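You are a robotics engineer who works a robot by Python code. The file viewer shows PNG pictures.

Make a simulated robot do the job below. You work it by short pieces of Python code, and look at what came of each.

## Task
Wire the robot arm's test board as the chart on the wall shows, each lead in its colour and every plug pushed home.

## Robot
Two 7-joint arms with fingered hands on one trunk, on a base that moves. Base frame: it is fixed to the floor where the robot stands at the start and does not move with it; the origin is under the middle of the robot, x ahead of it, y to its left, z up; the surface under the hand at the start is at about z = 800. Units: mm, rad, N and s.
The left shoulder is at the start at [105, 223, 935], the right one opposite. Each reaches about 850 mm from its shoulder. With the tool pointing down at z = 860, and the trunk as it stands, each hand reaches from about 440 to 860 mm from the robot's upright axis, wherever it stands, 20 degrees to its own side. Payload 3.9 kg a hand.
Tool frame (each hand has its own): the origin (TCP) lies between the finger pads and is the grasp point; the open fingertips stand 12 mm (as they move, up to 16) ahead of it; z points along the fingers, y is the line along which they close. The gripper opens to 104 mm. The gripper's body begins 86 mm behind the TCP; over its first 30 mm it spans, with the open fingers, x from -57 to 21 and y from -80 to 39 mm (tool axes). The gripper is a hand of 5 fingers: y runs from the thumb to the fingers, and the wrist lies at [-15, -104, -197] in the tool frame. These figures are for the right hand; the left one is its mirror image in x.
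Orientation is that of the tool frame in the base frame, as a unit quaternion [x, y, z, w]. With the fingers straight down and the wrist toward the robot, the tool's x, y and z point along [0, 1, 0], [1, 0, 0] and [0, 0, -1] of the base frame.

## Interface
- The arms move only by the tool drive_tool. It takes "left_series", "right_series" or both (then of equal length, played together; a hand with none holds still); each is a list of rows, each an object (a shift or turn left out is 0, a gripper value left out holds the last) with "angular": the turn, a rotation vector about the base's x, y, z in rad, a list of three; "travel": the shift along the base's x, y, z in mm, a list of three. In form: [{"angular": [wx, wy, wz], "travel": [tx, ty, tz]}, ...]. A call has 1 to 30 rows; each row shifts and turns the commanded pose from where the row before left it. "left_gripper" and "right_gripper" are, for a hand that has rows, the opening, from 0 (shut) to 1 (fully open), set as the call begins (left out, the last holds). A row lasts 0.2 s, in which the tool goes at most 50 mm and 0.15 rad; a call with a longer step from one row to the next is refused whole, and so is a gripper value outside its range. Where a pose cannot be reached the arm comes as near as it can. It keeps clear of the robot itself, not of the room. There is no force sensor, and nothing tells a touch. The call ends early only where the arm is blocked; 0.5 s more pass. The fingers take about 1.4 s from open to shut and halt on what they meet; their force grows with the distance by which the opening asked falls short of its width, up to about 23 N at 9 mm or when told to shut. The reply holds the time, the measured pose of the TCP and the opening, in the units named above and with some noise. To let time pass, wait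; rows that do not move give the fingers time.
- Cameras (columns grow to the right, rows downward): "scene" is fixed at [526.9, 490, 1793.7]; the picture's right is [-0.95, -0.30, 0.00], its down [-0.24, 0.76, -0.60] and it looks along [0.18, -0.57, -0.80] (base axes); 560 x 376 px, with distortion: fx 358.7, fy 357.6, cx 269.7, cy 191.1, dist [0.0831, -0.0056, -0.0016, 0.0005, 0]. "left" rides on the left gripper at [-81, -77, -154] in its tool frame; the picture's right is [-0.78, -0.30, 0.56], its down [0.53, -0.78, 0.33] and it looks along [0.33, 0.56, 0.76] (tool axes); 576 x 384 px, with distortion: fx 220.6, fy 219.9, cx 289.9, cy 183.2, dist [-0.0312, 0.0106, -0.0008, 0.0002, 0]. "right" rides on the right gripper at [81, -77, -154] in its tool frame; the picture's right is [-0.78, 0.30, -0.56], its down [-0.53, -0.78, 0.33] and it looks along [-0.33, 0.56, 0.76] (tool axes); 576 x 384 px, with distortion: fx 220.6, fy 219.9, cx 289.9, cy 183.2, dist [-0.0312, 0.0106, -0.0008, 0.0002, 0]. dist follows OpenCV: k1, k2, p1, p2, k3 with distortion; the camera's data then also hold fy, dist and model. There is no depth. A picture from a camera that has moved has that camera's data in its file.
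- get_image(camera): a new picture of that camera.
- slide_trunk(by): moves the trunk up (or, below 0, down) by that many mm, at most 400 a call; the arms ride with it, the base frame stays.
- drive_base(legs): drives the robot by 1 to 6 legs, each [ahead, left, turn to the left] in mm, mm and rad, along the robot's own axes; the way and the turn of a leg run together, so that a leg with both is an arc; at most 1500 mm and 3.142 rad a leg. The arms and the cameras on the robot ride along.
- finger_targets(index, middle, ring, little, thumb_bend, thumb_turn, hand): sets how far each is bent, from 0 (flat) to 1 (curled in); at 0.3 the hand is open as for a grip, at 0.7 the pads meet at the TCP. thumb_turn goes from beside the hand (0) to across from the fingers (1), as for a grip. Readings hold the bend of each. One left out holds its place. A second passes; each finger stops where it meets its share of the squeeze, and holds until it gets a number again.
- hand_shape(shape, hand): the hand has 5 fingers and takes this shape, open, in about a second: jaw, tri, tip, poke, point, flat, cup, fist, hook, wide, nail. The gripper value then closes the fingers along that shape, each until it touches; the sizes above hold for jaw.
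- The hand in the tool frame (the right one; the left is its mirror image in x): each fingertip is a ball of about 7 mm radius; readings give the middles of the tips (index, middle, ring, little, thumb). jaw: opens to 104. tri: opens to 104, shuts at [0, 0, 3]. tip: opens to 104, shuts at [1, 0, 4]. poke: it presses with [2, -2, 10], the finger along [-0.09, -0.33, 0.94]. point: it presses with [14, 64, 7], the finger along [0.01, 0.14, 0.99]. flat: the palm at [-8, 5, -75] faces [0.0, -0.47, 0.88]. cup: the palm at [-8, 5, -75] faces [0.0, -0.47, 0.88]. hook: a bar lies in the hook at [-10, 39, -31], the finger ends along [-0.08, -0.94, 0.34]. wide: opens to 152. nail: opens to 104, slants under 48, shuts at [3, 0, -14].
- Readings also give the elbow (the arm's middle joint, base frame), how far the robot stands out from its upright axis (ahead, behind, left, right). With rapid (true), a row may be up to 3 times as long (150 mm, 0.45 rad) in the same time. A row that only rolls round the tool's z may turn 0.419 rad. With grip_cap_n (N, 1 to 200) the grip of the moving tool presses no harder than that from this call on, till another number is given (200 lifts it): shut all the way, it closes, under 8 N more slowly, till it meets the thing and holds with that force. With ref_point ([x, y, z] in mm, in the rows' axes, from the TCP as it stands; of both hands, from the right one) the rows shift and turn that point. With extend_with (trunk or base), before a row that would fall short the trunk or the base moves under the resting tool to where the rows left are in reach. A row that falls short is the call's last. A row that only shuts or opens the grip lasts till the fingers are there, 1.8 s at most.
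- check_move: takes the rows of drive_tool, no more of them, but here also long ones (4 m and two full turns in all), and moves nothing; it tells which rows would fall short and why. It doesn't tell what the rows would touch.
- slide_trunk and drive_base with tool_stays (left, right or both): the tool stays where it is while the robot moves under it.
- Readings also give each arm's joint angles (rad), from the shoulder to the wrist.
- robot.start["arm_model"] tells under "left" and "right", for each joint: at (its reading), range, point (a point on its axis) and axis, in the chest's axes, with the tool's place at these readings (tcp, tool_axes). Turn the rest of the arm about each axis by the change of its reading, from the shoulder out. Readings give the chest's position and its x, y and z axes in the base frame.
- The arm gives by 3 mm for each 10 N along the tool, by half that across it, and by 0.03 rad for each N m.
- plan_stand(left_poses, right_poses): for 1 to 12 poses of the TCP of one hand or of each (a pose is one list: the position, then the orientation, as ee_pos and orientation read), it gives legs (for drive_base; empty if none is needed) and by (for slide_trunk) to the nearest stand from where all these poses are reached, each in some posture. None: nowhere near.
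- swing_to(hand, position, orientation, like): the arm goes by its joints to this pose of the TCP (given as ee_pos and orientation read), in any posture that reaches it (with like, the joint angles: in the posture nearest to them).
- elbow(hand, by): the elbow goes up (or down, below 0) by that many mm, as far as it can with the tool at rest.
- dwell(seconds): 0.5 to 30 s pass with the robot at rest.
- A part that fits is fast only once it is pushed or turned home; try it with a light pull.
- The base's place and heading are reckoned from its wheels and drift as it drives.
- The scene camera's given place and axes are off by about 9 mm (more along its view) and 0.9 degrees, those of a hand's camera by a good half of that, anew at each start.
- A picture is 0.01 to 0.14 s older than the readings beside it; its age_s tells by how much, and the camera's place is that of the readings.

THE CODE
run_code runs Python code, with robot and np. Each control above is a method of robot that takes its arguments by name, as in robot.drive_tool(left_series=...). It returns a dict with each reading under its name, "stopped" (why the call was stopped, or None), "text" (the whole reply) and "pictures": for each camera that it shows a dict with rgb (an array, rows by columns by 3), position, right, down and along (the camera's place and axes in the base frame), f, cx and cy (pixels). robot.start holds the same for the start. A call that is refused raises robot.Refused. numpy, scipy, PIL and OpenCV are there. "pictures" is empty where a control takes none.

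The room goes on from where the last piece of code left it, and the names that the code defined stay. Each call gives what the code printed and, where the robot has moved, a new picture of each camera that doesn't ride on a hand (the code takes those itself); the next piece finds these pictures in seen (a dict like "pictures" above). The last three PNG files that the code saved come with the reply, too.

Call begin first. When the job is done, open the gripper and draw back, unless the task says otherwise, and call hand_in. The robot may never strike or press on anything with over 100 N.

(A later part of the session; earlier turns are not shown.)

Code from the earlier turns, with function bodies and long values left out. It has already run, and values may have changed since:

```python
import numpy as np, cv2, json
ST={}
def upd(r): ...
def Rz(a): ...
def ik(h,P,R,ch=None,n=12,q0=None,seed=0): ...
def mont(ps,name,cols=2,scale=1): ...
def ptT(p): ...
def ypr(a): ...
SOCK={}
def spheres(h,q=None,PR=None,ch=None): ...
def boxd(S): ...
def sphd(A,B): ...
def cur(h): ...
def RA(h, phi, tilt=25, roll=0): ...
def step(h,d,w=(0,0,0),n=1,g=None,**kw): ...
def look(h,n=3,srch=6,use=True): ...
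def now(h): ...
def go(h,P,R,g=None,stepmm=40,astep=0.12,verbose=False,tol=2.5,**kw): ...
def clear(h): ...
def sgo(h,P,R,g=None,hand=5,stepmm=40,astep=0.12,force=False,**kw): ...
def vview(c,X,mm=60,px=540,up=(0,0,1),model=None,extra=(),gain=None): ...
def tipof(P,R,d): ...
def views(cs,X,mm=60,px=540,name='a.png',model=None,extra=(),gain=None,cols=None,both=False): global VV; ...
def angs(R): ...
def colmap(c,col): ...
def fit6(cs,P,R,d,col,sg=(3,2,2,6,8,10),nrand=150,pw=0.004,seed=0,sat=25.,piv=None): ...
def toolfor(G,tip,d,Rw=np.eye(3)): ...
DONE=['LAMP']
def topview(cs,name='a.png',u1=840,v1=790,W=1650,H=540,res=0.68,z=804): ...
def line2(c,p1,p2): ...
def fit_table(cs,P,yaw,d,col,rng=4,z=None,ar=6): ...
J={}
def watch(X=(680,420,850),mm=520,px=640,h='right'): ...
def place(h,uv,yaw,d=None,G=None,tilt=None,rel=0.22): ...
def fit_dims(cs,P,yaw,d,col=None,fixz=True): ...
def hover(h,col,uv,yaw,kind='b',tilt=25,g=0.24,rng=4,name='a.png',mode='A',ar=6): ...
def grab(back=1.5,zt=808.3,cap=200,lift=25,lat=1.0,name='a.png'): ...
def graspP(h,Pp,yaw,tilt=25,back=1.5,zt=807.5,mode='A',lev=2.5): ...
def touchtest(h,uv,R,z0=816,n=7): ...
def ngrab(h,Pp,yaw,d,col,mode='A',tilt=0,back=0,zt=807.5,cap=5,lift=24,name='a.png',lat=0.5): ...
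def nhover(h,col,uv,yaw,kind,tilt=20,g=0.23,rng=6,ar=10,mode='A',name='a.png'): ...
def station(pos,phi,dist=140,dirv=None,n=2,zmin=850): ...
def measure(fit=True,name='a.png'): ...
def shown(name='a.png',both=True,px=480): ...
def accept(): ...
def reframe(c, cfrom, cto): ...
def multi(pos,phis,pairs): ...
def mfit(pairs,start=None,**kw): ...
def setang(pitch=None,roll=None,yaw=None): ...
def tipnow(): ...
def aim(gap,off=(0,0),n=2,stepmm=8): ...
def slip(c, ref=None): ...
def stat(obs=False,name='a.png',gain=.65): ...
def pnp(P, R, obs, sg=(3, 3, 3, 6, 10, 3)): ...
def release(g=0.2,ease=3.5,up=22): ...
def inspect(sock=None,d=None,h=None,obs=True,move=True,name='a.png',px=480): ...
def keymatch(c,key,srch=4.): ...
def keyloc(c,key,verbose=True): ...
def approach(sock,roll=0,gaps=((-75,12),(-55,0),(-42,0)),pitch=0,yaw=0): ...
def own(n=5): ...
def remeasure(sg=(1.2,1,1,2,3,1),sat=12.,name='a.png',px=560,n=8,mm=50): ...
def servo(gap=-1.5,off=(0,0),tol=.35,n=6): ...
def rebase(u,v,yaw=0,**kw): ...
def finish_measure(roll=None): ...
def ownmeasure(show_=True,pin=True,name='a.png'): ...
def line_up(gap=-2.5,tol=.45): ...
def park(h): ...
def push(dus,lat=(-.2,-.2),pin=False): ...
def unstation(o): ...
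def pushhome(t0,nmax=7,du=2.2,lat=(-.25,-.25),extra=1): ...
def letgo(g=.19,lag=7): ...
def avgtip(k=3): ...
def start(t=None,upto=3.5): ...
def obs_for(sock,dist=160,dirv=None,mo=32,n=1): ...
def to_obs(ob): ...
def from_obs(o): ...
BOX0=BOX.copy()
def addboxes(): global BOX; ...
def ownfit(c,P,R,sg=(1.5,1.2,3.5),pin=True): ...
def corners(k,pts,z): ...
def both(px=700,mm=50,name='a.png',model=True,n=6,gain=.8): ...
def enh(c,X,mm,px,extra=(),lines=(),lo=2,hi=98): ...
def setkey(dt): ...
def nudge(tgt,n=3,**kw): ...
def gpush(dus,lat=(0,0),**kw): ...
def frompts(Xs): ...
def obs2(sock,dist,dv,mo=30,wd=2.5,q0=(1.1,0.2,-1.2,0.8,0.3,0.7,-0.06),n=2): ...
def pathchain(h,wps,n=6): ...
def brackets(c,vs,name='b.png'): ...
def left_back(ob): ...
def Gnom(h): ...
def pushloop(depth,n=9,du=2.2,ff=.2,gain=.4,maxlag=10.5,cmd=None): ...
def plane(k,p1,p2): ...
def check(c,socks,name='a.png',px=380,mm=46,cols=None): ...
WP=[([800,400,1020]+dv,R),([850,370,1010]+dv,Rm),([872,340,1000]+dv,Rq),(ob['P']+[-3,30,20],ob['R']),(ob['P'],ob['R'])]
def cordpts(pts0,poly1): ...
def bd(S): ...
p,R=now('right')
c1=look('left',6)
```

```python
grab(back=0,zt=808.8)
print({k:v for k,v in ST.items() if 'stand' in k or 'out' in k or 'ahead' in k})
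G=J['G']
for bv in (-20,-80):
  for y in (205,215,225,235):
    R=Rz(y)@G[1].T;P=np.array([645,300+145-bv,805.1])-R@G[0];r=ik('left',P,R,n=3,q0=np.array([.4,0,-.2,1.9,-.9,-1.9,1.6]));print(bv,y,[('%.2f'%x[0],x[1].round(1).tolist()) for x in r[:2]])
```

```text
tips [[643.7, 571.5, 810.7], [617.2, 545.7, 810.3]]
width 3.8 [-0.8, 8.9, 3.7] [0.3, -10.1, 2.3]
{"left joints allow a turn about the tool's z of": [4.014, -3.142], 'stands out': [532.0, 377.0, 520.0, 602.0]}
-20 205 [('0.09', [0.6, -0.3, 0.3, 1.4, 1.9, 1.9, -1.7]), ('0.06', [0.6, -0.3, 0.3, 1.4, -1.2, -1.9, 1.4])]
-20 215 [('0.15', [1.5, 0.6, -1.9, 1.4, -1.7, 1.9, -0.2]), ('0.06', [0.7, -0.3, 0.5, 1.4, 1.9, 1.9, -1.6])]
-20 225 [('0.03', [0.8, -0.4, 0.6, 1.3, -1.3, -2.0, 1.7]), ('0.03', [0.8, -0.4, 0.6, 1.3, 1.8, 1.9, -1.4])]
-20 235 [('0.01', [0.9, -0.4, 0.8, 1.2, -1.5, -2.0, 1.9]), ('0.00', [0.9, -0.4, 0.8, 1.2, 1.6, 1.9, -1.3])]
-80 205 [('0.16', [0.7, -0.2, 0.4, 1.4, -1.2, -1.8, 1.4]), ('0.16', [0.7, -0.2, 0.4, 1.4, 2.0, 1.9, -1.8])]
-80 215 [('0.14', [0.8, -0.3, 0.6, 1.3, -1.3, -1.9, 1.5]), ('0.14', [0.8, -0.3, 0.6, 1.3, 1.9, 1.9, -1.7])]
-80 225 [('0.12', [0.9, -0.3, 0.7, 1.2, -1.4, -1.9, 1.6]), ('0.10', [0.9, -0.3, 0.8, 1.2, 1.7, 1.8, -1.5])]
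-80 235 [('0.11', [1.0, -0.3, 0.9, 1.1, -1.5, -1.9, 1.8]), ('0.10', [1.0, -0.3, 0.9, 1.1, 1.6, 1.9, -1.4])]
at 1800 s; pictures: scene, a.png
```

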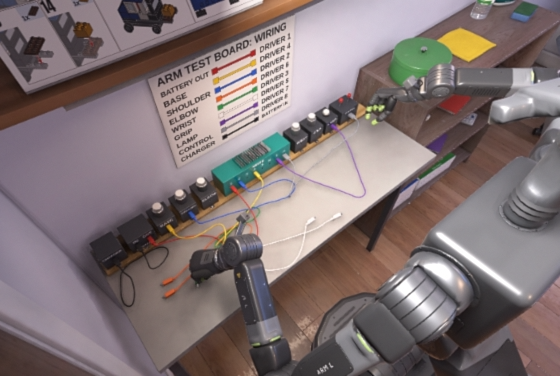

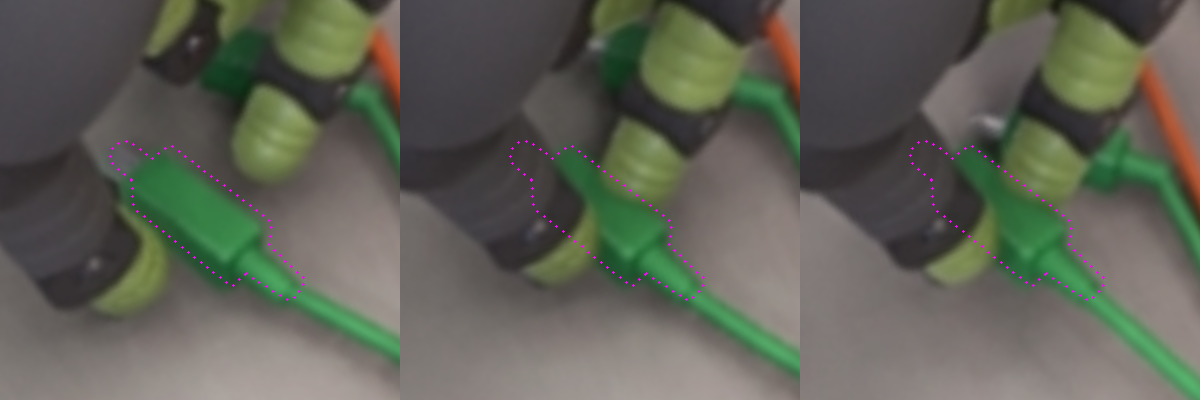

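```python
for bv in (60,145):
  for y in (-170,-155,-140,-125):
    P,R=graspP('left',[645,300+145-bv,805.1],y,25,2.5,811.8);r=ik('left',P,R,n=3,q0=np.array([.7,.6,-.4,1.5,1.3,-1.3,-.5]));print(bv,y,[('%.2f'%x[0],x[1].round(1).tolist(),(x[2]-[0,145-bv,0]).round().tolist()) for x in r[:1]])
```

```text
60 -170 [('0.70', [1.4, 0.7, -1.9, 1.0, -0.6, 1.3, 1.9], [457.0, 488.0, 1111.0])]
60 -155 [('0.63', [0.9, 0.8, -0.9, 1.2, 1.9, -1.4, -0.8], [394.0, 505.0, 1012.0])]
60 -140 [('0.75', [0.7, 0.8, -0.6, 1.4, 1.7, -1.3, -0.6], [354.0, 514.0, 985.0])]
60 -125 [('0.93', [0.5, 0.9, -0.5, 1.6, 1.6, -1.1, -0.3], [319.0, 528.0, 977.0])]
145 -170 [('0.61', [1.5, 0.6, -2.0, 1.1, -0.6, 1.1, 2.0], [481.0, 543.0, 1120.0])]
145 -155 [('0.65', [0.8, 0.6, -0.8, 1.3, 1.7, -1.4, -0.7], [406.0, 551.0, 980.0])]
145 -140 [('0.81', [0.7, 0.7, -0.7, 1.5, 1.5, -1.2, -0.4], [371.0, 567.0, 964.0])]
145 -125 [('0.84', [0.5, 0.7, -0.6, 1.7, 1.3, -1.1, -0.1], [341.0, 580.0, 955.0])]
at 1800 s; pictures: none, as the robot has not moved
```

```python
step('left',[-5,0,25],n=3)
def carry(h,pos,yaw,stepmm=10,**kw):
    G=J['G'];R=Rz(yaw)@G[1].T;sgo(h,np.array(pos,float)-R@G[0],R,stepmm=stepmm,astep=.08,**kw)
carry('left',(610,470,865),170);carry('left',(625,370,865),183);print(ST['left_width'])
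place('left',(640,285),183)
sgo('left',[640,400,920],RA('left',-70,15));c=look('left',4);cR=look('right',4)
topview([c,cR],v1=560,W=1300,H=760,res=.42);
```

```text
left -> [610. 469. 874.] clear [ 63. 135. 396.] q [ 1.74  0.86 -2.06  1.98  1.1  -1.74  2.56]
left -> [624. 371. 874.] clear [ 62. 210. 297.] q [ 1.68  0.52 -1.99  1.76  1.36 -1.83  2.87]
4.1
left -> [640. 285. 837.] clear [ 25. 201. 230.] q [ 1.58  0.26 -1.96  1.52  1.39 -1.83  2.92]
left -> [641. 400. 919.] clear [108.  86. 395.] q [ 1.91  1.15 -2.14  2.2   0.78 -1.    1.78]
at 1823 s; pictures: scene, a.png
```

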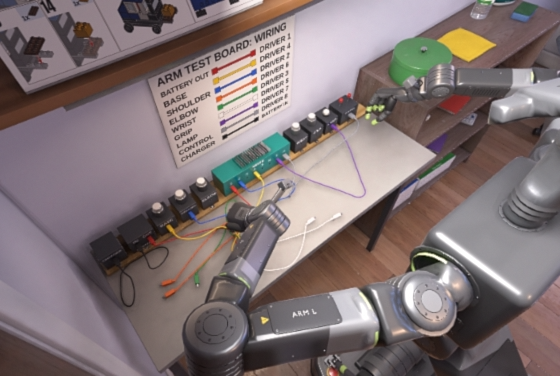

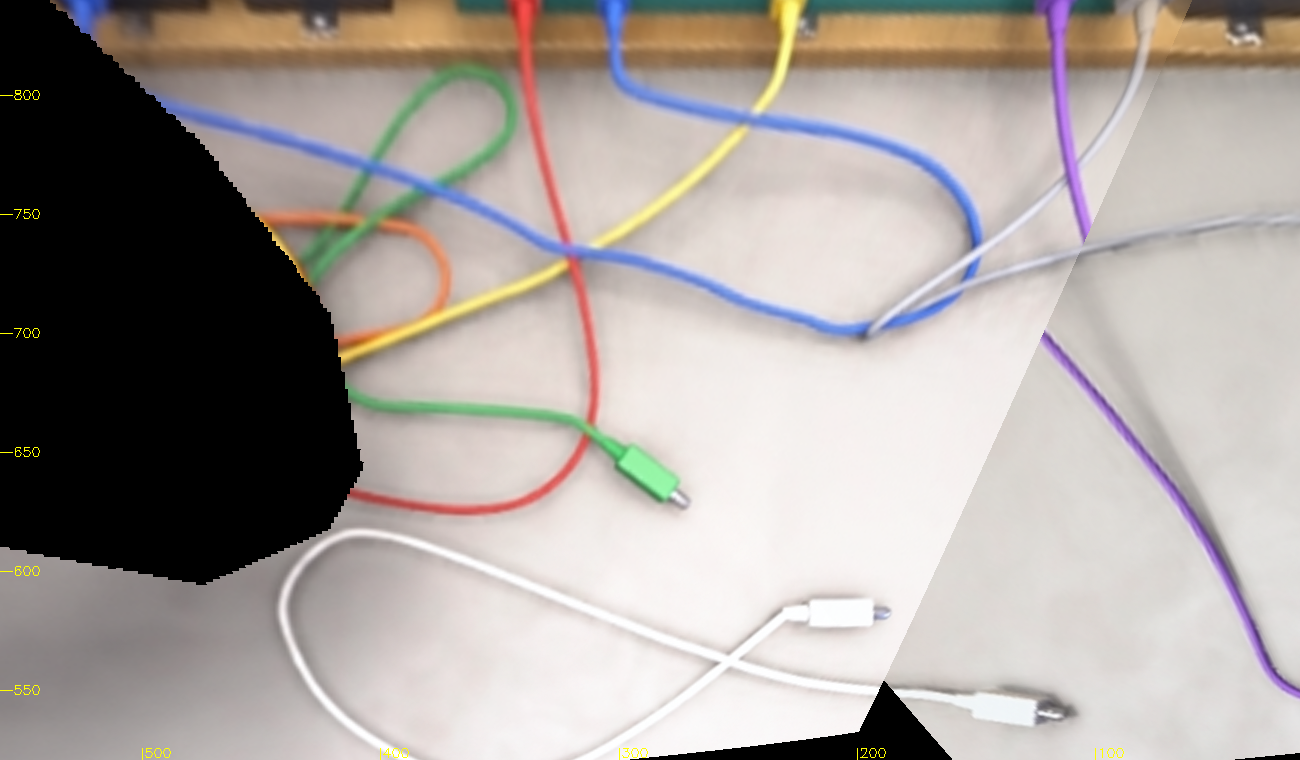

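```python
hover('left','green',(640.5,288.3),-131,rng=4);print(ptT(ST['left_elbow']))
```

```text
left -> [669. 320. 875.] clear [ 64.  89. 422.] q [ 1.51  0.96 -1.81  1.61  2.16 -0.64 -0.32]
plug [641.1 288.8] yaw -125.2 score 0.57
matches 22 16 bias [ 1.  -0.6  1.1] clear [ 29.  85. 422.]
[ 415.42  626.56 1124.9 ]
at 1828 s; pictures: scene, a.png
```

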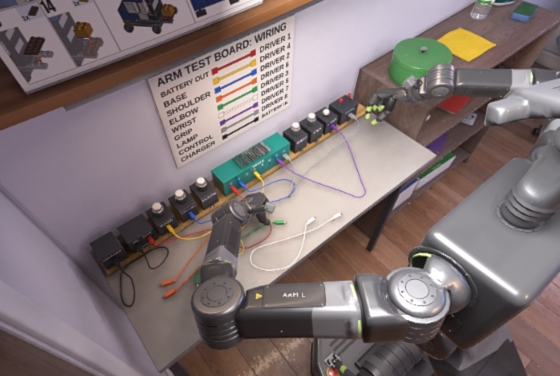

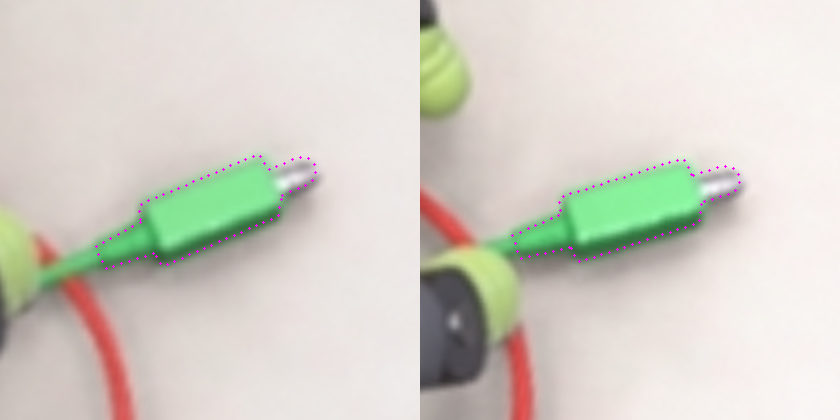

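```python
grab(back=2.5,zt=808.8,name='b.png')
assert ST['left_width']>2
step('left',[0,0,40],n=4);carry('left',(665,285,880),-90);print(ptT(ST['left_elbow']))
upd(robot.elbow(hand='left',by=-220));print(ptT(ST['left_elbow']),clear('left'),ST['left_joint angles'])
carry('left',(700,280,885),-35)
ob=obs2('D3',185,[-.45,-.86,.25],wd=1,q0=[0.85,0.05,-0.8,0.92,0.03,0.31,-0.09])
```

```text
tips [[659.8, 278.4, 812.4], [627.1, 301.9, 810.8]]
width 4.1 [-4.1, 7.5, 4.5] [-0.2, -14.5, 3.2]
left -> [668. 289. 889.] clear [ 79.  89. 349.] q [ 1.54  0.99 -1.84  2.04  0.7  -0.7   1.62]
[ 404.395  637.424 1140.   ]
[342.135 563.766 933.5  ] [ 77. 136. 350.] [0.499, 0.654, -0.48, 2.042, 0.689, -1.255, 0.866]
left -> [698. 284. 893.] clear [ 77.  81. 279.] q [ 0.58  0.25 -0.64  1.97 -0.19 -1.87  1.6 ]
holder {'ik': np.float64(0.02), 'hand': np.float64(3.15), 'arm': np.float64(75.63), 'oth': np.float64(227.78), 'q': array([ 0.87, -0.16, -0.47,  1.04, -0.57, -1.78,  2.01])}
cost 0.7 D 209 env 30 oth 30 q [ 0.91  0.23 -0.9   0.97  0.1   0.39  0.16] P [890. 149. 942.] cam [713. 101. 890.] uv [ 61. 115.]
cost 0.8 D 208 env 30 oth 30 q [ 0.96  0.3  -1.08  1.05  0.7   0.32 -0.35] P [889. 142. 941.] cam [710. 104. 889.] uv [62. 92.]
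at 1845 s; pictures: scene, b.png
```

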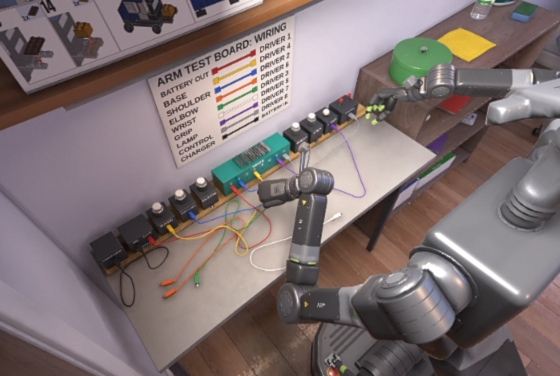

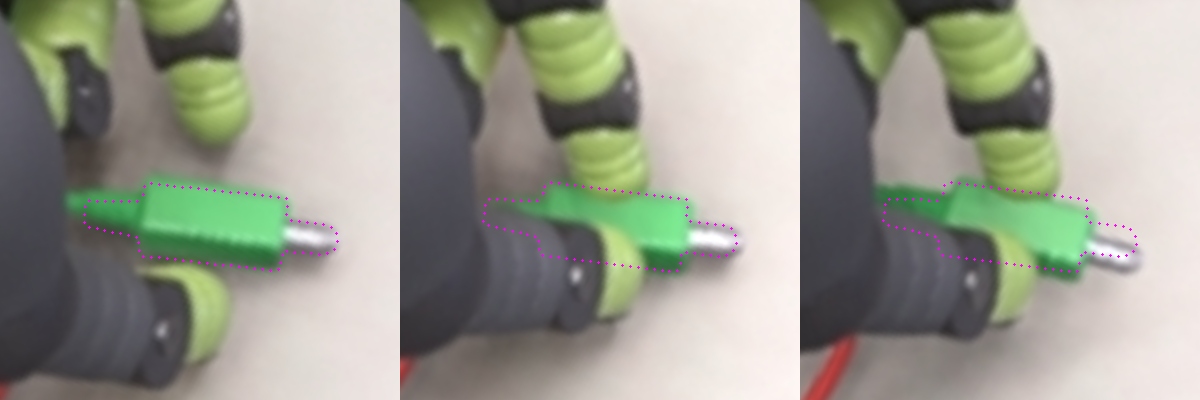

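```python
rebase(187,115,tool_stays='left')
ob=obs2('D3',185,[-.42,-.84,.34],wd=1.3,q0=[0.85,0.05,-0.8,0.92,0.03,0.31,-0.09])
approach('D3',gaps=((-78,24),(-58,20),(-42,16)))
to_obs(ob)
aim(-12,off=(0,10),n=1);aim(-10,off=(0,3),n=1);remeasure(sg=(2,2,1.5,5,5,3),mm=70)
```

```text
reloc [28, 48] shift [ 0.345 -0.201] mrad 0.5 med 0.05
base [186.69  121.189  -0.529]
clear [ 76.  85. 306.] [147. 220. 306.]
holder {'ik': np.float64(0.14), 'hand': np.float64(3.16), 'arm': np.float64(71.18), 'oth': np.float64(255.41), 'q': array([ 0.81, -0.15, -0.37,  1.15, -0.65, -1.76,  1.91])}
cost 1.6 D 220 env 29 oth 29 q [ 0.96  0.21 -0.99  0.95  0.13  0.36  0.28] P [890. 151. 944.] cam [713.  92. 905.] uv [ 60. 143.]
cost 2.1 D 220 env 29 oth 30 q [ 0.85  0.22 -0.84  1.18  1.28  0.02 -1.14] P [889. 128. 942.] cam [703. 100. 909.] uv [61. 74.]
left -> [722. 278. 879.] clear [ 55.  71. 242.] q [ 0.6  -0.09 -0.45  1.63 -0.71 -2.01  1.79]
gap -78 matches 21 bias [-0.5  0.9  0.6]
gap -58 matches 15 bias [-0.2  0.4  1.1]
gap -42 matches 14 bias [-0.3  0.6  0.1]
right -> [859.  40. 974.] clear [ 38.  93. 122.] q [ 0.75  0.42 -0.63  1.3  -0.67  0.38  1.  ]
right -> [892. 151. 945.] clear [30. 81. 55.] q [ 0.82  0.08 -0.58  0.97 -0.74  0.41  0.8 ]
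tip [-12.7  -2.1   9.9]
tip [-9.7  0.5  3.9]
keyloc 4 shift [-0.98 -0.91 -0.36] res [0.03 0.05]
fit6 d [ 3.8 -0.  -0.1 -3.8 -0.6 -0. ] scores [0.387 0.387 0.387]
matches 75 0 tip-sock [-7.06 -1.89  3.77] [-3.6 -0.5 -0.2] w 3.1
at 1867 s; pictures: scene, a.png
```

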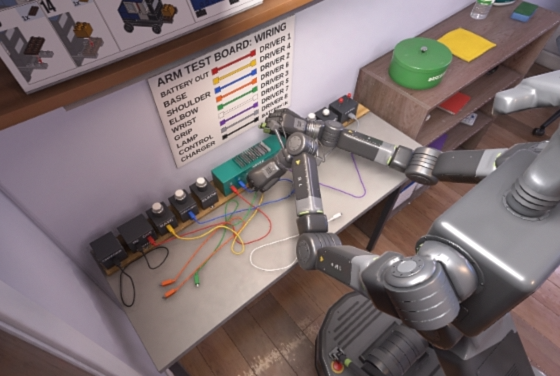

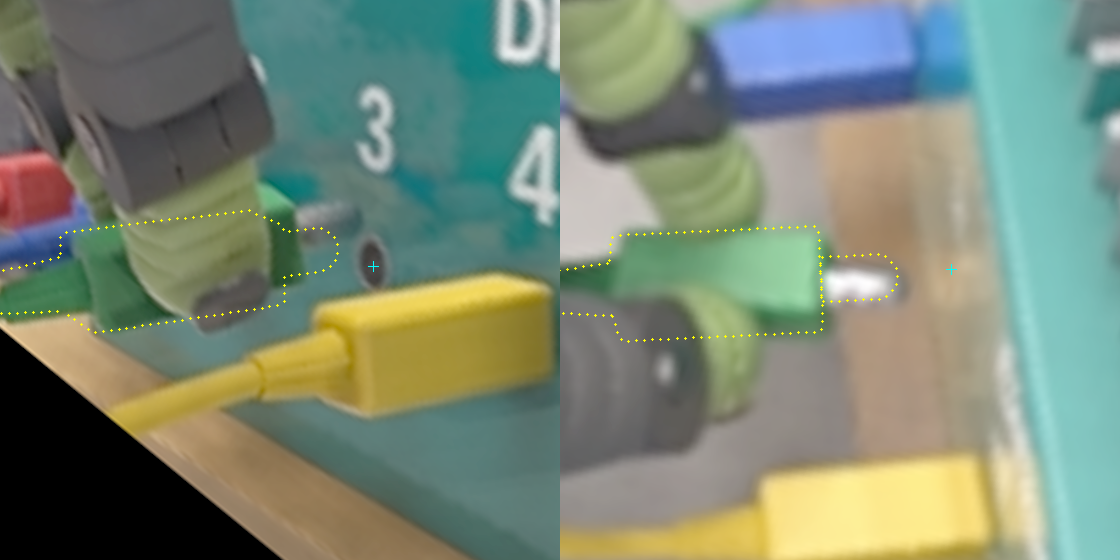

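```python
R0=ypr([-11,-10,0]);P0=J['Pf']+[1,-.7,0]
J['Pf'],J['Rf']=fit6([J['cO'],J['cH']],P0,R0,J['d'],'green',sg=(1.5,1.5,1.5,4,4,5),sat=12.)
print((tipof(J['Pf'],J['Rf'],J['d'])-SOCK['D3']).round(1),angs(J['Rf']),ST['left_fingertips'][0],ST['left_fingertips'][4])
views([J['cO'],J['cH']],J['Pf']+[2,0,0],mm=56,px=800,model=(J['Pf'],J['Rf'],J['d'],(255,255,0)),gain=.8)
```

```text
fit6 d [ 1.  -0.2  1.3 -0.9  0.4  1.8] scores [0.461 0.461 0.461]
[-6.  -6.   8.7] [-11.9  -9.6   2. ] [-6.4, 7.1, 5.0] [-4.3, -13.8, 3.0]
at 1867 s; pictures: a.png
```

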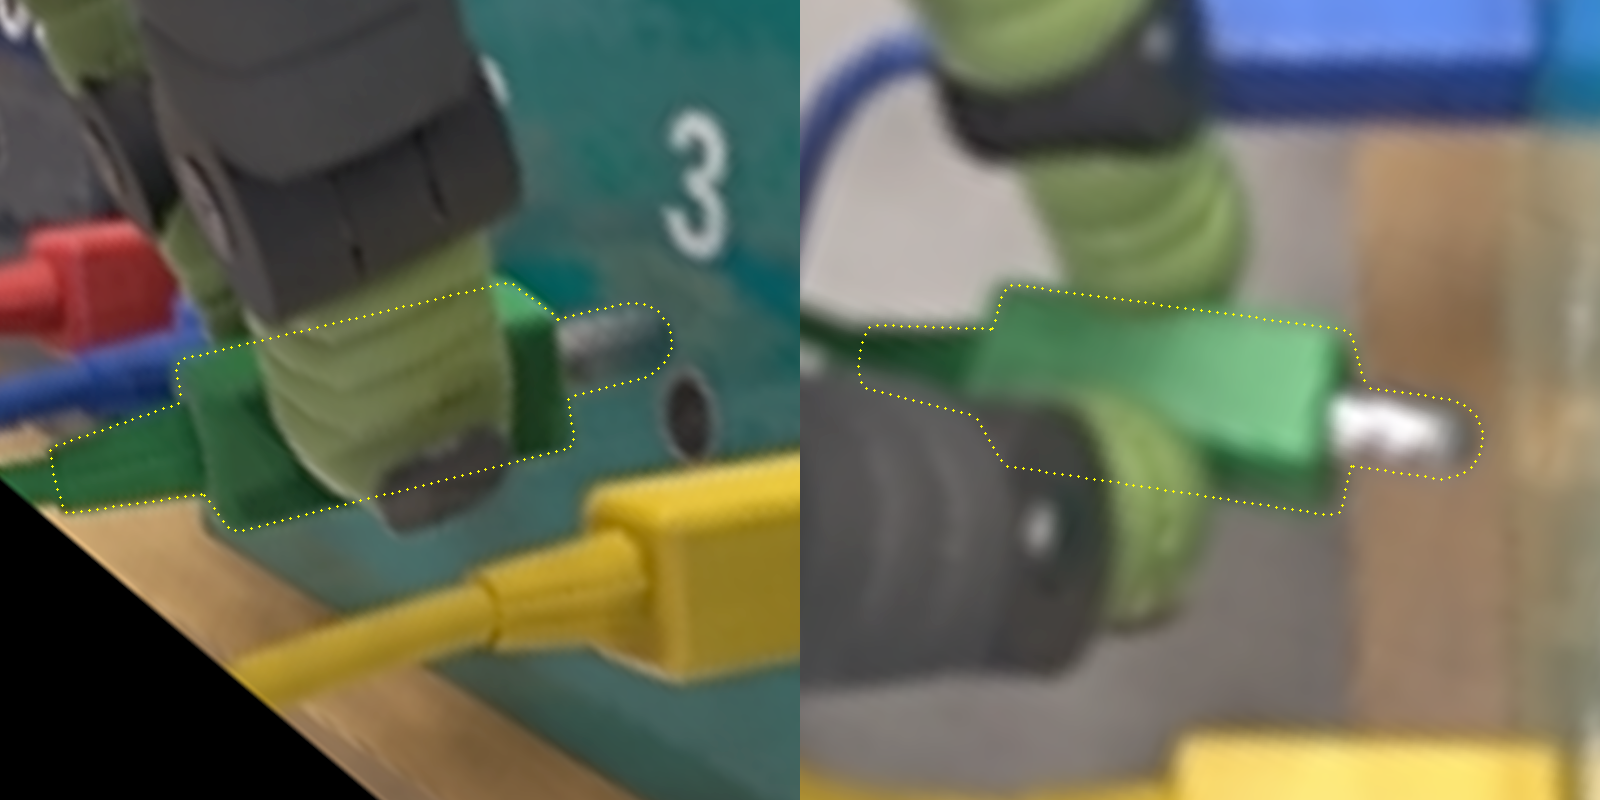

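```python
accept()
for bv in (121,70):
    for (yw,pt) in ((0,0),(-3,-3)):
        for gp in (-8,9.5):
            P,R=toolfor(J['G'],SOCK['D3']+[gp,0,0],J['d'],ypr([yw,pt,0]));S=spheres('left',PR=(P,R));D=boxd(S)
            r=ik('left',P+[0,121-bv,0],R,n=1,q0=np.array(ST['left_joint angles']))
            print(bv,yw,gp,'driver',D[:,2].min().round(1),D[:,2].argmin(),'nb',D[:,len(BOX0):].min().round(1),[('%.2f'%x[0],x[1].round(2).tolist()) for x in r[:1]],'oth',sphd(S,cur('right')).min().round())
```

```text
121 0 -8 driver 28.6 5 nb 4.4 [('0.05', [0.93, -0.22, -0.3, 0.95, -0.66, -1.96, 1.98])] oth 14.0
121 0 9.5 driver 11.1 5 nb 4.4 [('0.07', [1.02, -0.17, -0.43, 0.82, -0.47, -1.94, 2.08])] oth -1.0
121 -3 -8 driver 29.4 5 nb 1.9 [('0.08', [0.86, -0.2, -0.31, 1.07, -0.68, -1.93, 1.94])] oth 27.0
121 -3 9.5 driver 11.9 5 nb 1.9 [('0.10', [0.94, -0.17, -0.39, 0.95, -0.56, -1.9, 2.02])] oth 12.0
70 0 -8 driver 28.6 5 nb 4.4 [('0.10', [0.87, -0.18, -0.17, 1.06, -0.77, -1.91, 1.84])] oth 14.0
70 0 9.5 driver 11.1 5 nb 4.4 [('0.11', [0.95, -0.14, -0.24, 0.94, -0.65, -1.89, 1.91])] oth -1.0
70 -3 -8 driver 29.4 5 nb 1.9 [('0.14', [0.81, -0.17, -0.19, 1.17, -0.76, -1.87, 1.81])] oth 27.0
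70 -3 9.5 driver 11.9 5 nb 1.9 [('0.13', [0.89, -0.1, -0.31, 1.05, -0.6, -1.88, 1.91])] oth 12.0
at 1867 s; pictures: none, as the robot has not moved
```

```python
step('left',[-30,0,14],n=4)
p,R=now('right');sgo('right',p+[-25,-50,20],R)
rebase(187,75,tool_stays='left')
ob=obs2('D3',200,[-.42,-.84,.32],wd=1.3,q0=[0.9,0.15,-0.9,0.92,0.1,0.33,0.2])
approach('D3',gaps=((-70,22),(-55,20),(-42,16)))
sgo('right',ob['P']+[-10,-35,15],ob['R']);sgo('right',ob['P'],ob['R'])
aim(-12,off=(0,9),n=1);aim(-9,off=(0,2),n=1);remeasure(sg=(1.5,1.5,1.5,4,4,3),mm=64)
```

```text
right -> [863. 101. 965.] clear [34. 82. 77.] q [ 0.77  0.29 -0.65  1.23 -0.72  0.33  0.96]
reloc [11, 90] shift [-0.474  0.805] mrad -1.0 med 0.05
base [187.214  71.803   0.215]
clear [ 21.  68. 117.] [ 31.  83. 117.]
holder {'ik': np.float64(0.28), 'hand': np.float64(4.43), 'arm': np.float64(67.69), 'oth': np.float64(53.66), 'q': array([ 0.95, -0.21, -0.12,  0.91, -0.79, -1.84,  1.88])}
cost 3.5 D 255 env 28 oth 28 q [ 1.    0.19 -1.05  0.96  0.31  0.23  0.58] P [886. 133. 941.] cam [705.  75. 952.] uv [ 59. 224.]
cost 6.6 D 287 env 28 oth 28 q [ 1.02  0.34 -1.05  1.21  1.09 -0.05 -0.67] P [889.  77. 959.] cam [705.  32. 944.] uv [58. 59.]
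left -> [724. 277. 877.] clear [51. 78. 99.] q [ 0.69 -0.26 -0.13  1.44 -0.97 -2.02  1.63]
gap -70 matches 8 bias None
gap -55 matches 0 bias None
gap -42 matches 0 bias None
right -> [877.  98. 956.] clear [28. 98. 68.] q [ 0.89  0.25 -0.83  1.13 -0.56  0.19  1.31]
right -> [884. 135. 942.] clear [32. 93. 49.] q [ 0.89  0.11 -0.77  0.98 -0.58  0.24  1.22]
tip [-12.6  -0.8   8.5]
tip [-8.6  1.4  1.6]
keyloc 4 shift [0.   0.1  0.37] res [0.11 0.13]
fit6 d [-1.7  0.2 -0.4  7.8 -4.3 -0.4] scores [0.352 0.352 0.351]
matches 51 0 tip-sock [-10.63   4.69   3.16] [ 8.1 -4.5 -0.2] w 4.4
at 1887 s; pictures: scene, a.png
```

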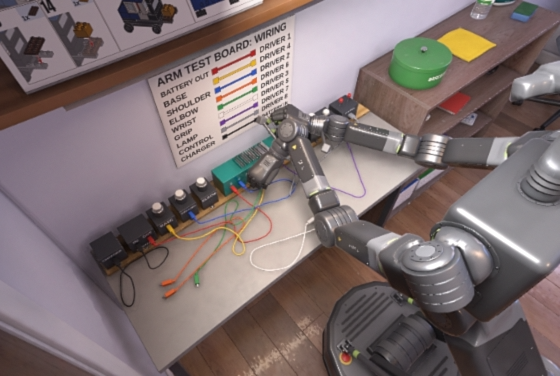

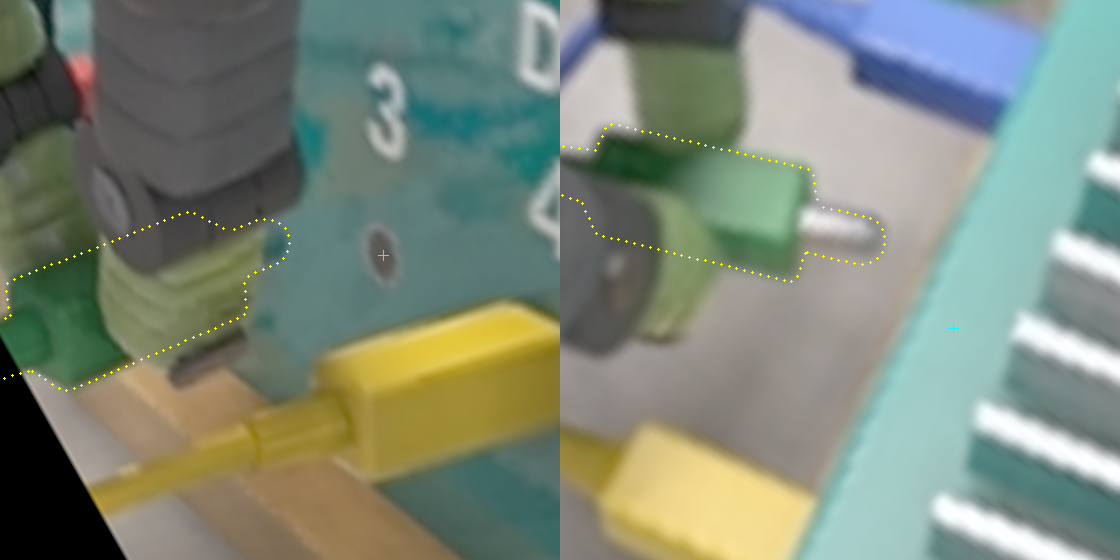

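```python
step('left',[-25,0,14],n=4)
p,R=now('right');sgo('right',p+[-30,-90,30],R);sgo('right',[690,20,960],RA('right',85,35))
cR=look('right',5);cL=look('left',5,use=False);print(ST['left_width'],ST['left_fingertips'][0],ST['left_fingertips'][4])
mont([vview(cR,[720,340,825],330,900),vview(cL,[710,380,815],330,900)],'a.png',2)
```

```text
right -> [856.  43. 971.] clear [ 37.  89. 103.] q [ 0.87  0.44 -0.87  1.32 -0.5   0.16  1.38]
right -> [690.  20. 960.] clear [139. 190.  98.] q [ 1.46  0.8  -1.55  2.03  0.79 -0.91  1.76]
5.1 [-2.5, 6.3, 3.9] [-4.0, -13.5, 2.8]
at 1894 s; pictures: scene, a.png
```

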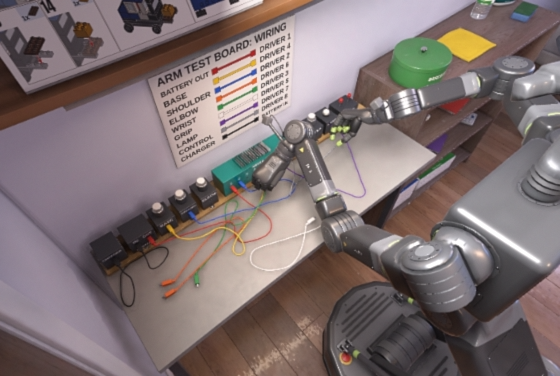

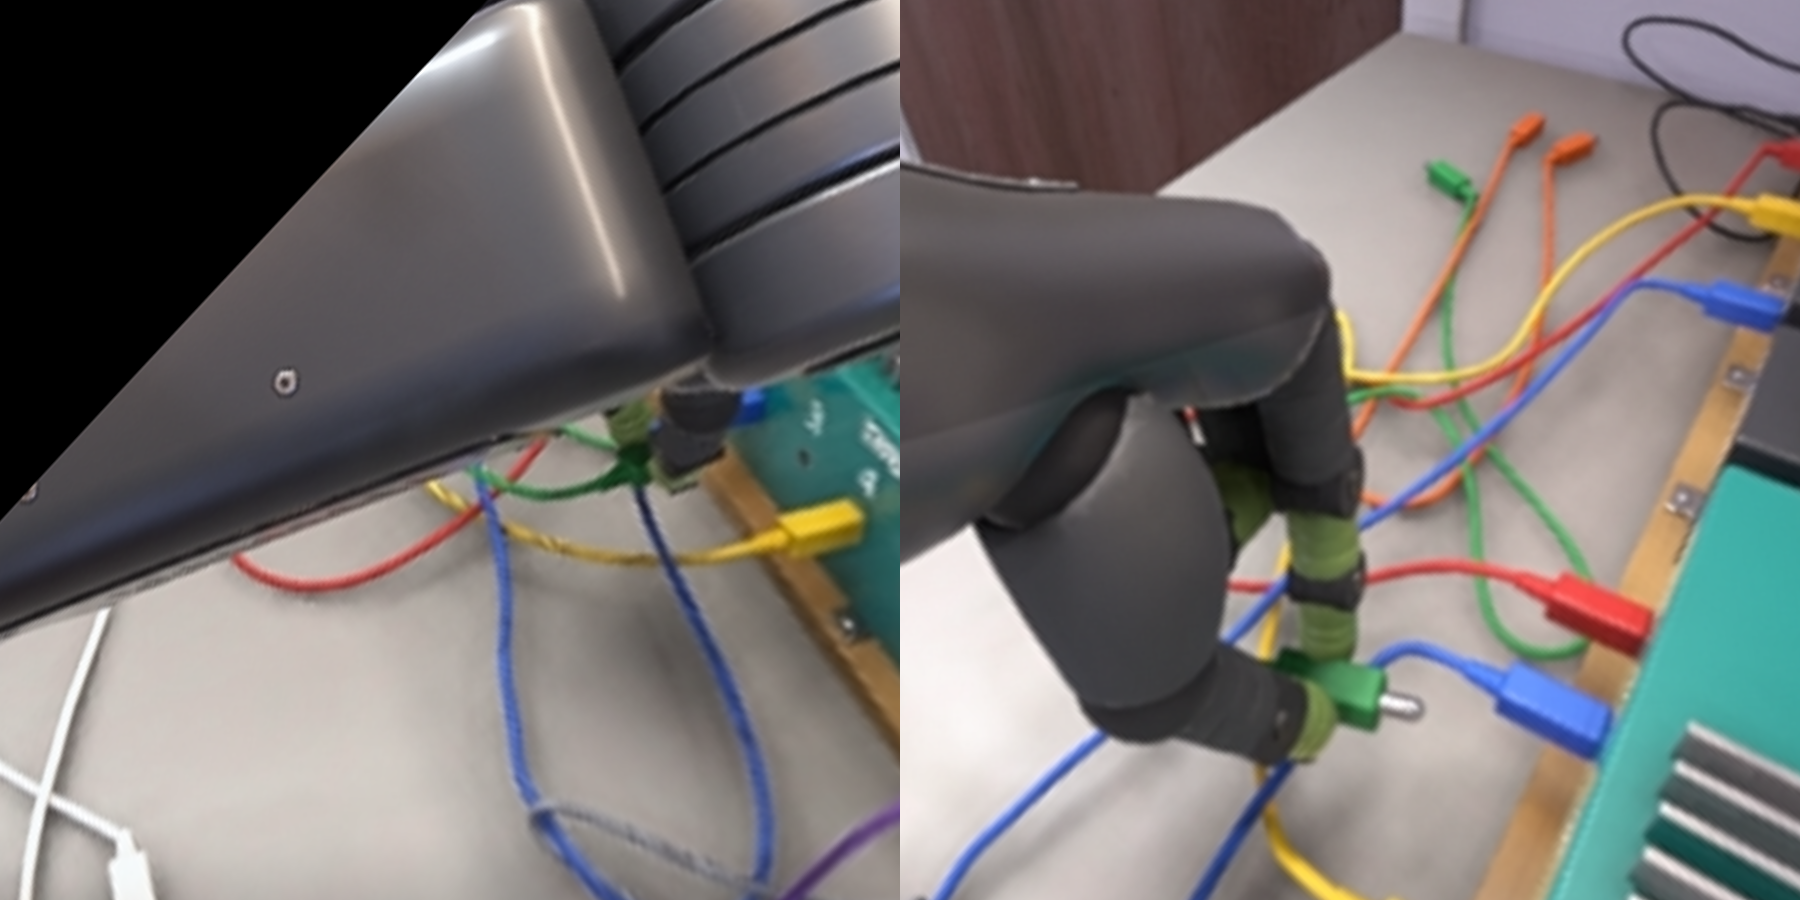

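```python
accept();G=J['G']
sgo('right',[680,-90,975],RA('right',85,28))
step('left',[-50,0,20],n=4)
R=RA('left',-15,19);Rpl=R@G[1];print('plug angles when set down',angs(Rpl))
P=np.array([672,258,805.1])-R@G[0]
sgo('left',P+[0,0,25],R,stepmm=12);look('left');go('left',P+[0,0,6],R,stepmm=6);go('left',P+[0,0,1],R,stepmm=2,tol=4)
step('left',[0,0,0],g=.22);upd(robot.dwell(seconds=.5));step('left',[-20,5,28],n=3)
c=look('left',4);Pp,yw=fit_table([c],[672,258],angs(Rpl)[0],J['d'],'green',rng=8,ar=15)
views([c],Pp,mm=110,px=700,model=(Pp,Rz(yw),J['d'],(255,0,255)))
```

```text
right -> [681. -88. 974.] clear [144. 223. 190.] q [ 1.59  1.07 -1.6   2.07  1.05 -0.87  1.45]
plug angles when set down [-18.6  -8.8  -2.5]
left -> [665. 264. 840.] clear [ 30.  92. 219.] q [ 0.35 -0.02 -0.35  1.93 -0.62 -1.89  1.48]
plug [667.7 265.4] yaw -58.0 score 0.55
at 1905 s; pictures: scene, a.png
```

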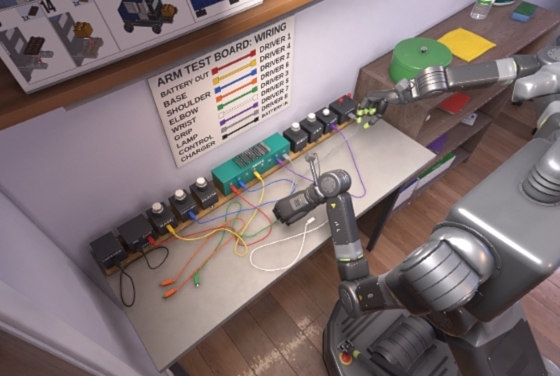

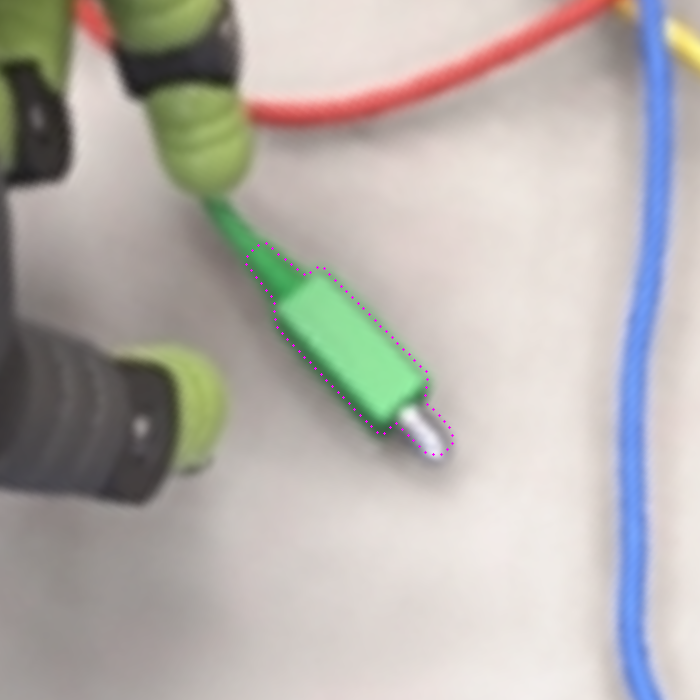

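```python
step('left',[0,0,40],n=2)
rebase(187,110)
J['G']=Gnom('left');ob=obs2('D3',185,[-.40,-.86,.27],wd=1.3,q0=[0.85,0.05,-0.8,0.92,0.03,0.31,-0.09])
to_obs(ob)
hover('left','green',(667.7,265.4),-58,rng=3,g=.19)
grab(back=2.0,zt=808,lat=0,name='b.png')
```

```text
reloc [22, 61] shift [ 1.304 -0.538] mrad -1.6 med 0.06
base [189.576 110.899   0.012]
clear [ 75. 103. 207.] [153. 224. 207.]
holder {'ik': np.float64(0.02), 'hand': np.float64(3.3), 'arm': np.float64(71.45), 'oth': np.float64(152.22), 'q': array([ 0.79, -0.15, -0.35,  1.17, -0.67, -1.75,  1.89])}
cost 1.3 D 215 env 30 oth 29 q [ 0.92  0.18 -0.92  0.94  0.09  0.39  0.15] P [890. 148. 946.] cam [717.  92. 891.] uv [ 61. 116.]
cost 1.7 D 217 env 29 oth 29 q [ 0.91  0.25 -0.98  1.13  0.8   0.19 -0.64] P [890. 130. 947.] cam [710.  95. 893.] uv [61. 61.]
right -> [860.  40. 976.] clear [ 40.  75. 204.] q [ 0.67  0.28 -0.4   1.29 -1.    0.5   1.03]
right -> [890. 149. 947.] clear [ 32.  71. 162.] q [ 0.75 -0.03 -0.35  0.97 -1.02  0.51  0.77]
left -> [644. 300. 874.] clear [ 64. 129. 185.] q [ 0.2   0.3  -0.21  2.25  0.05 -1.58  1.03]
plug [668.  264.6] yaw -58.4 score 0.61
matches 38 40 bias [-0.5  0.5  1.1] clear [ 27. 115. 182.]
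tips [[681.4, 273.8, 809.8], [651.8, 256.4, 812.6]]
width 7.1 [-1.8, 7.1, 3.6] [-0.7, -13.9, 3.0]
at 1924 s; pictures: scene, a.png, b.png
```

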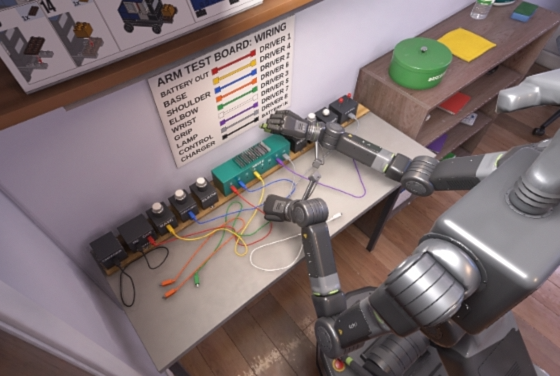

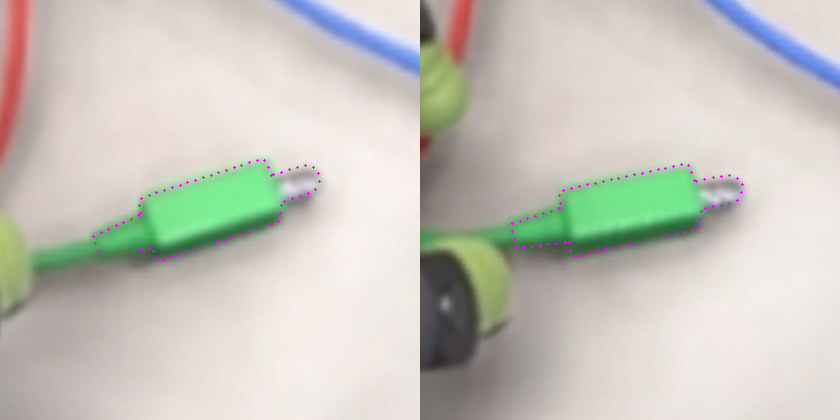

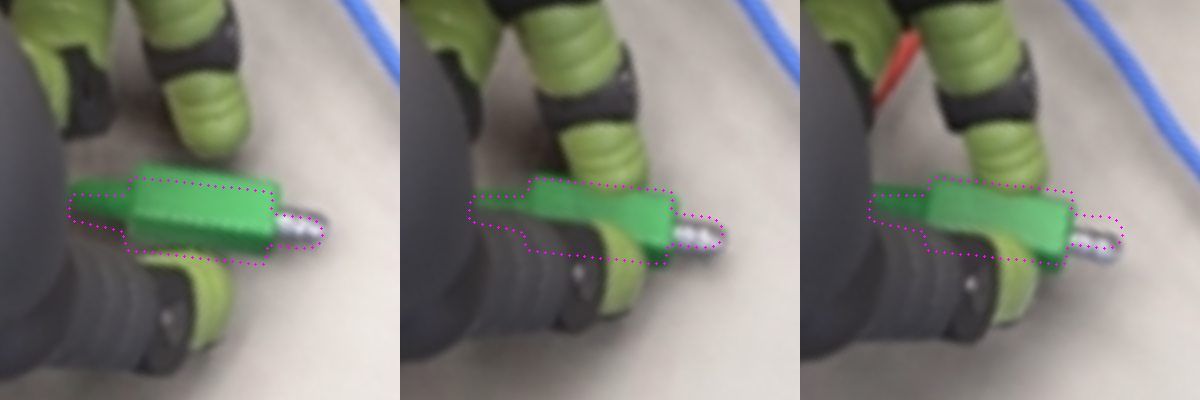

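```python
step('left',[0,0,30],n=3)
approach('D3',gaps=((-75,24),(-55,20),(-42,16)))
aim(-12,off=(0,8),n=1);aim(-9,off=(0,1),n=1);remeasure(sg=(2,2,1.5,5,5,3),mm=60)
```

```text
left -> [727. 279. 879.] clear [49. 65. 78.] q [ 0.62 -0.04 -0.49  1.63 -0.66 -2.02  1.82]
gap -75 matches 21 bias [-0.7 -0.2  1. ]
gap -55 matches 14 bias [-0.6  0.3  1. ]
gap -42 matches 15 bias [-1.3  0.7  1.2]
tip [-12.4  -0.4   8.2]
tip [-7.9  0.4  0.3]
keyloc 5 shift [-1.48 -0.3   0.45] res [0.04 0.09]
fit6 d [ 2.5 -1.   0.1 -1.1  0.1  0.1] scores [0.444 0.444 0.444]
matches 76 0 tip-sock [-6.83 -1.27  0.85] [-1.3  0.4 -0.2] w 4.8
at 1936 s; pictures: scene, a.png
```

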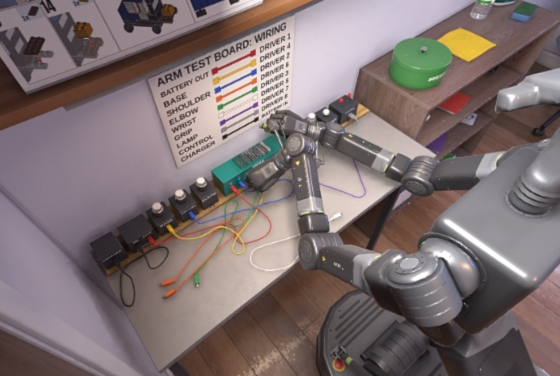

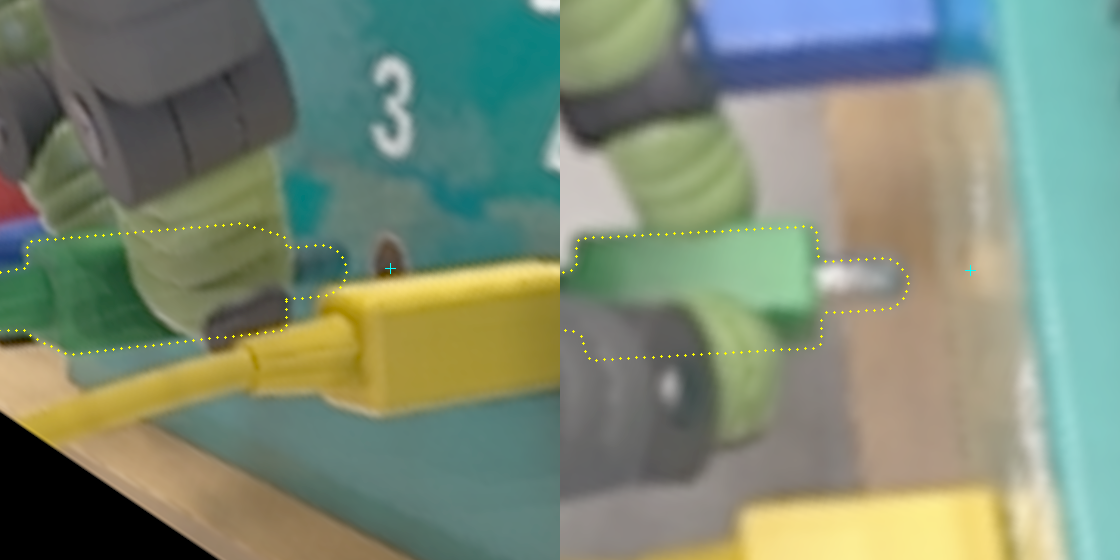

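```python
J['Pf']=J['Pf']+[-.3,.7,.15];accept()
nudge([-1.6,0,0],n=4,mm=40)
```

```text
keyloc 5 shift [-1.05 -0.13  0.59] res [0.04 0.11]
matches 75 0 tip-sock [-2.02 -0.08  0.34] [-1.2  0.4 -0.3] w 4.8 tips u [-25.  -24.4]
at 1937 s; pictures: scene, a.png
```

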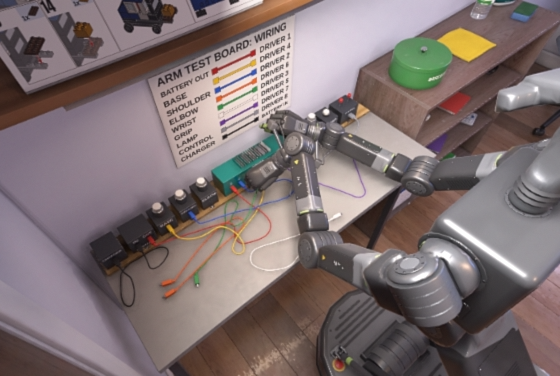

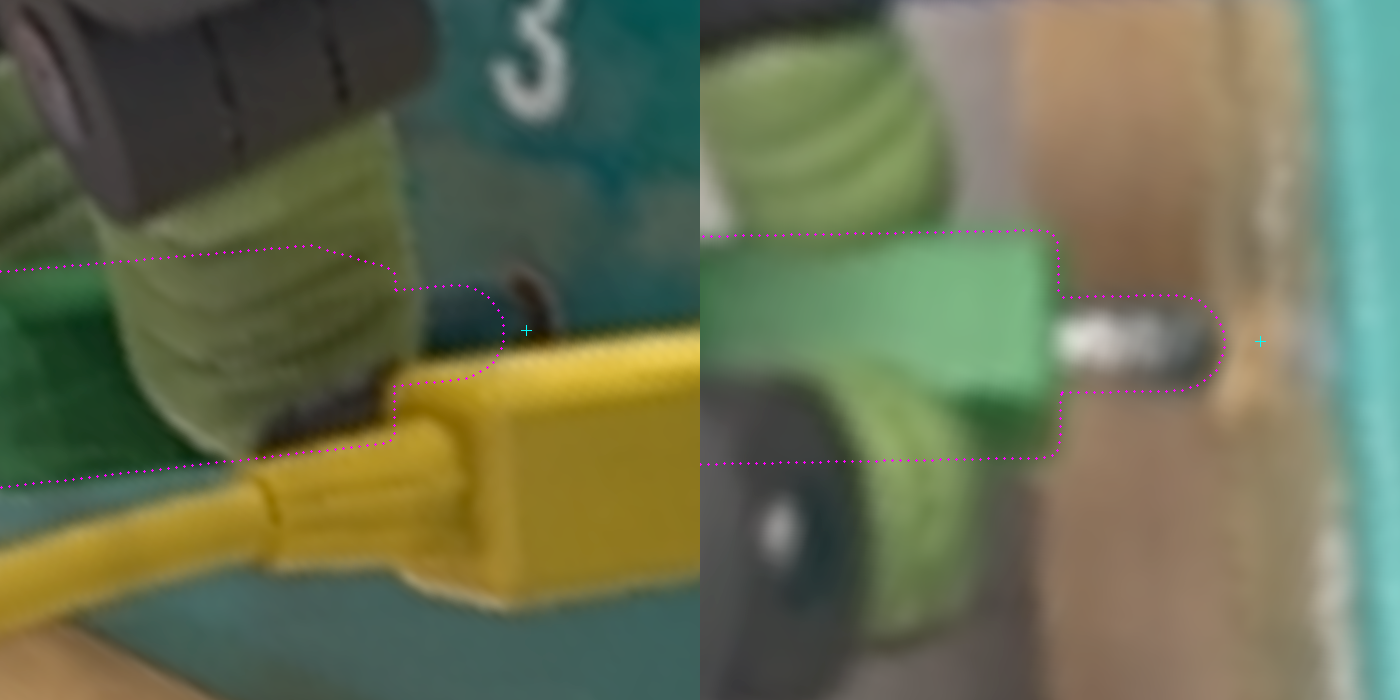

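```python
accept();t=pushloop(9.5,n=4,du=2,cmd=-1.2)
```

```text
depth [-0.01 -1.07  1.06] [-1.7 -0.  -0.2] tips u [-23.3 -22.4] w 6.1 lag 0.8
depth [ 1.14 -0.39  0.52] [-2.3  2.2 -0.2] tips u [-22.1 -22.1] w 6.0 lag 1.7
depth [ 1.8  -1.24  0.83] [-1.5  1.4 -0.1] tips u [-20.4 -19.2] w 4.6 lag 3.0
depth [ 3.08 -1.07  0.88] [-1.2  1.4 -0.1] tips u [-19.1 -17.8] w 4.6 lag 3.7
at 1943 s; pictures: scene, a.png
```

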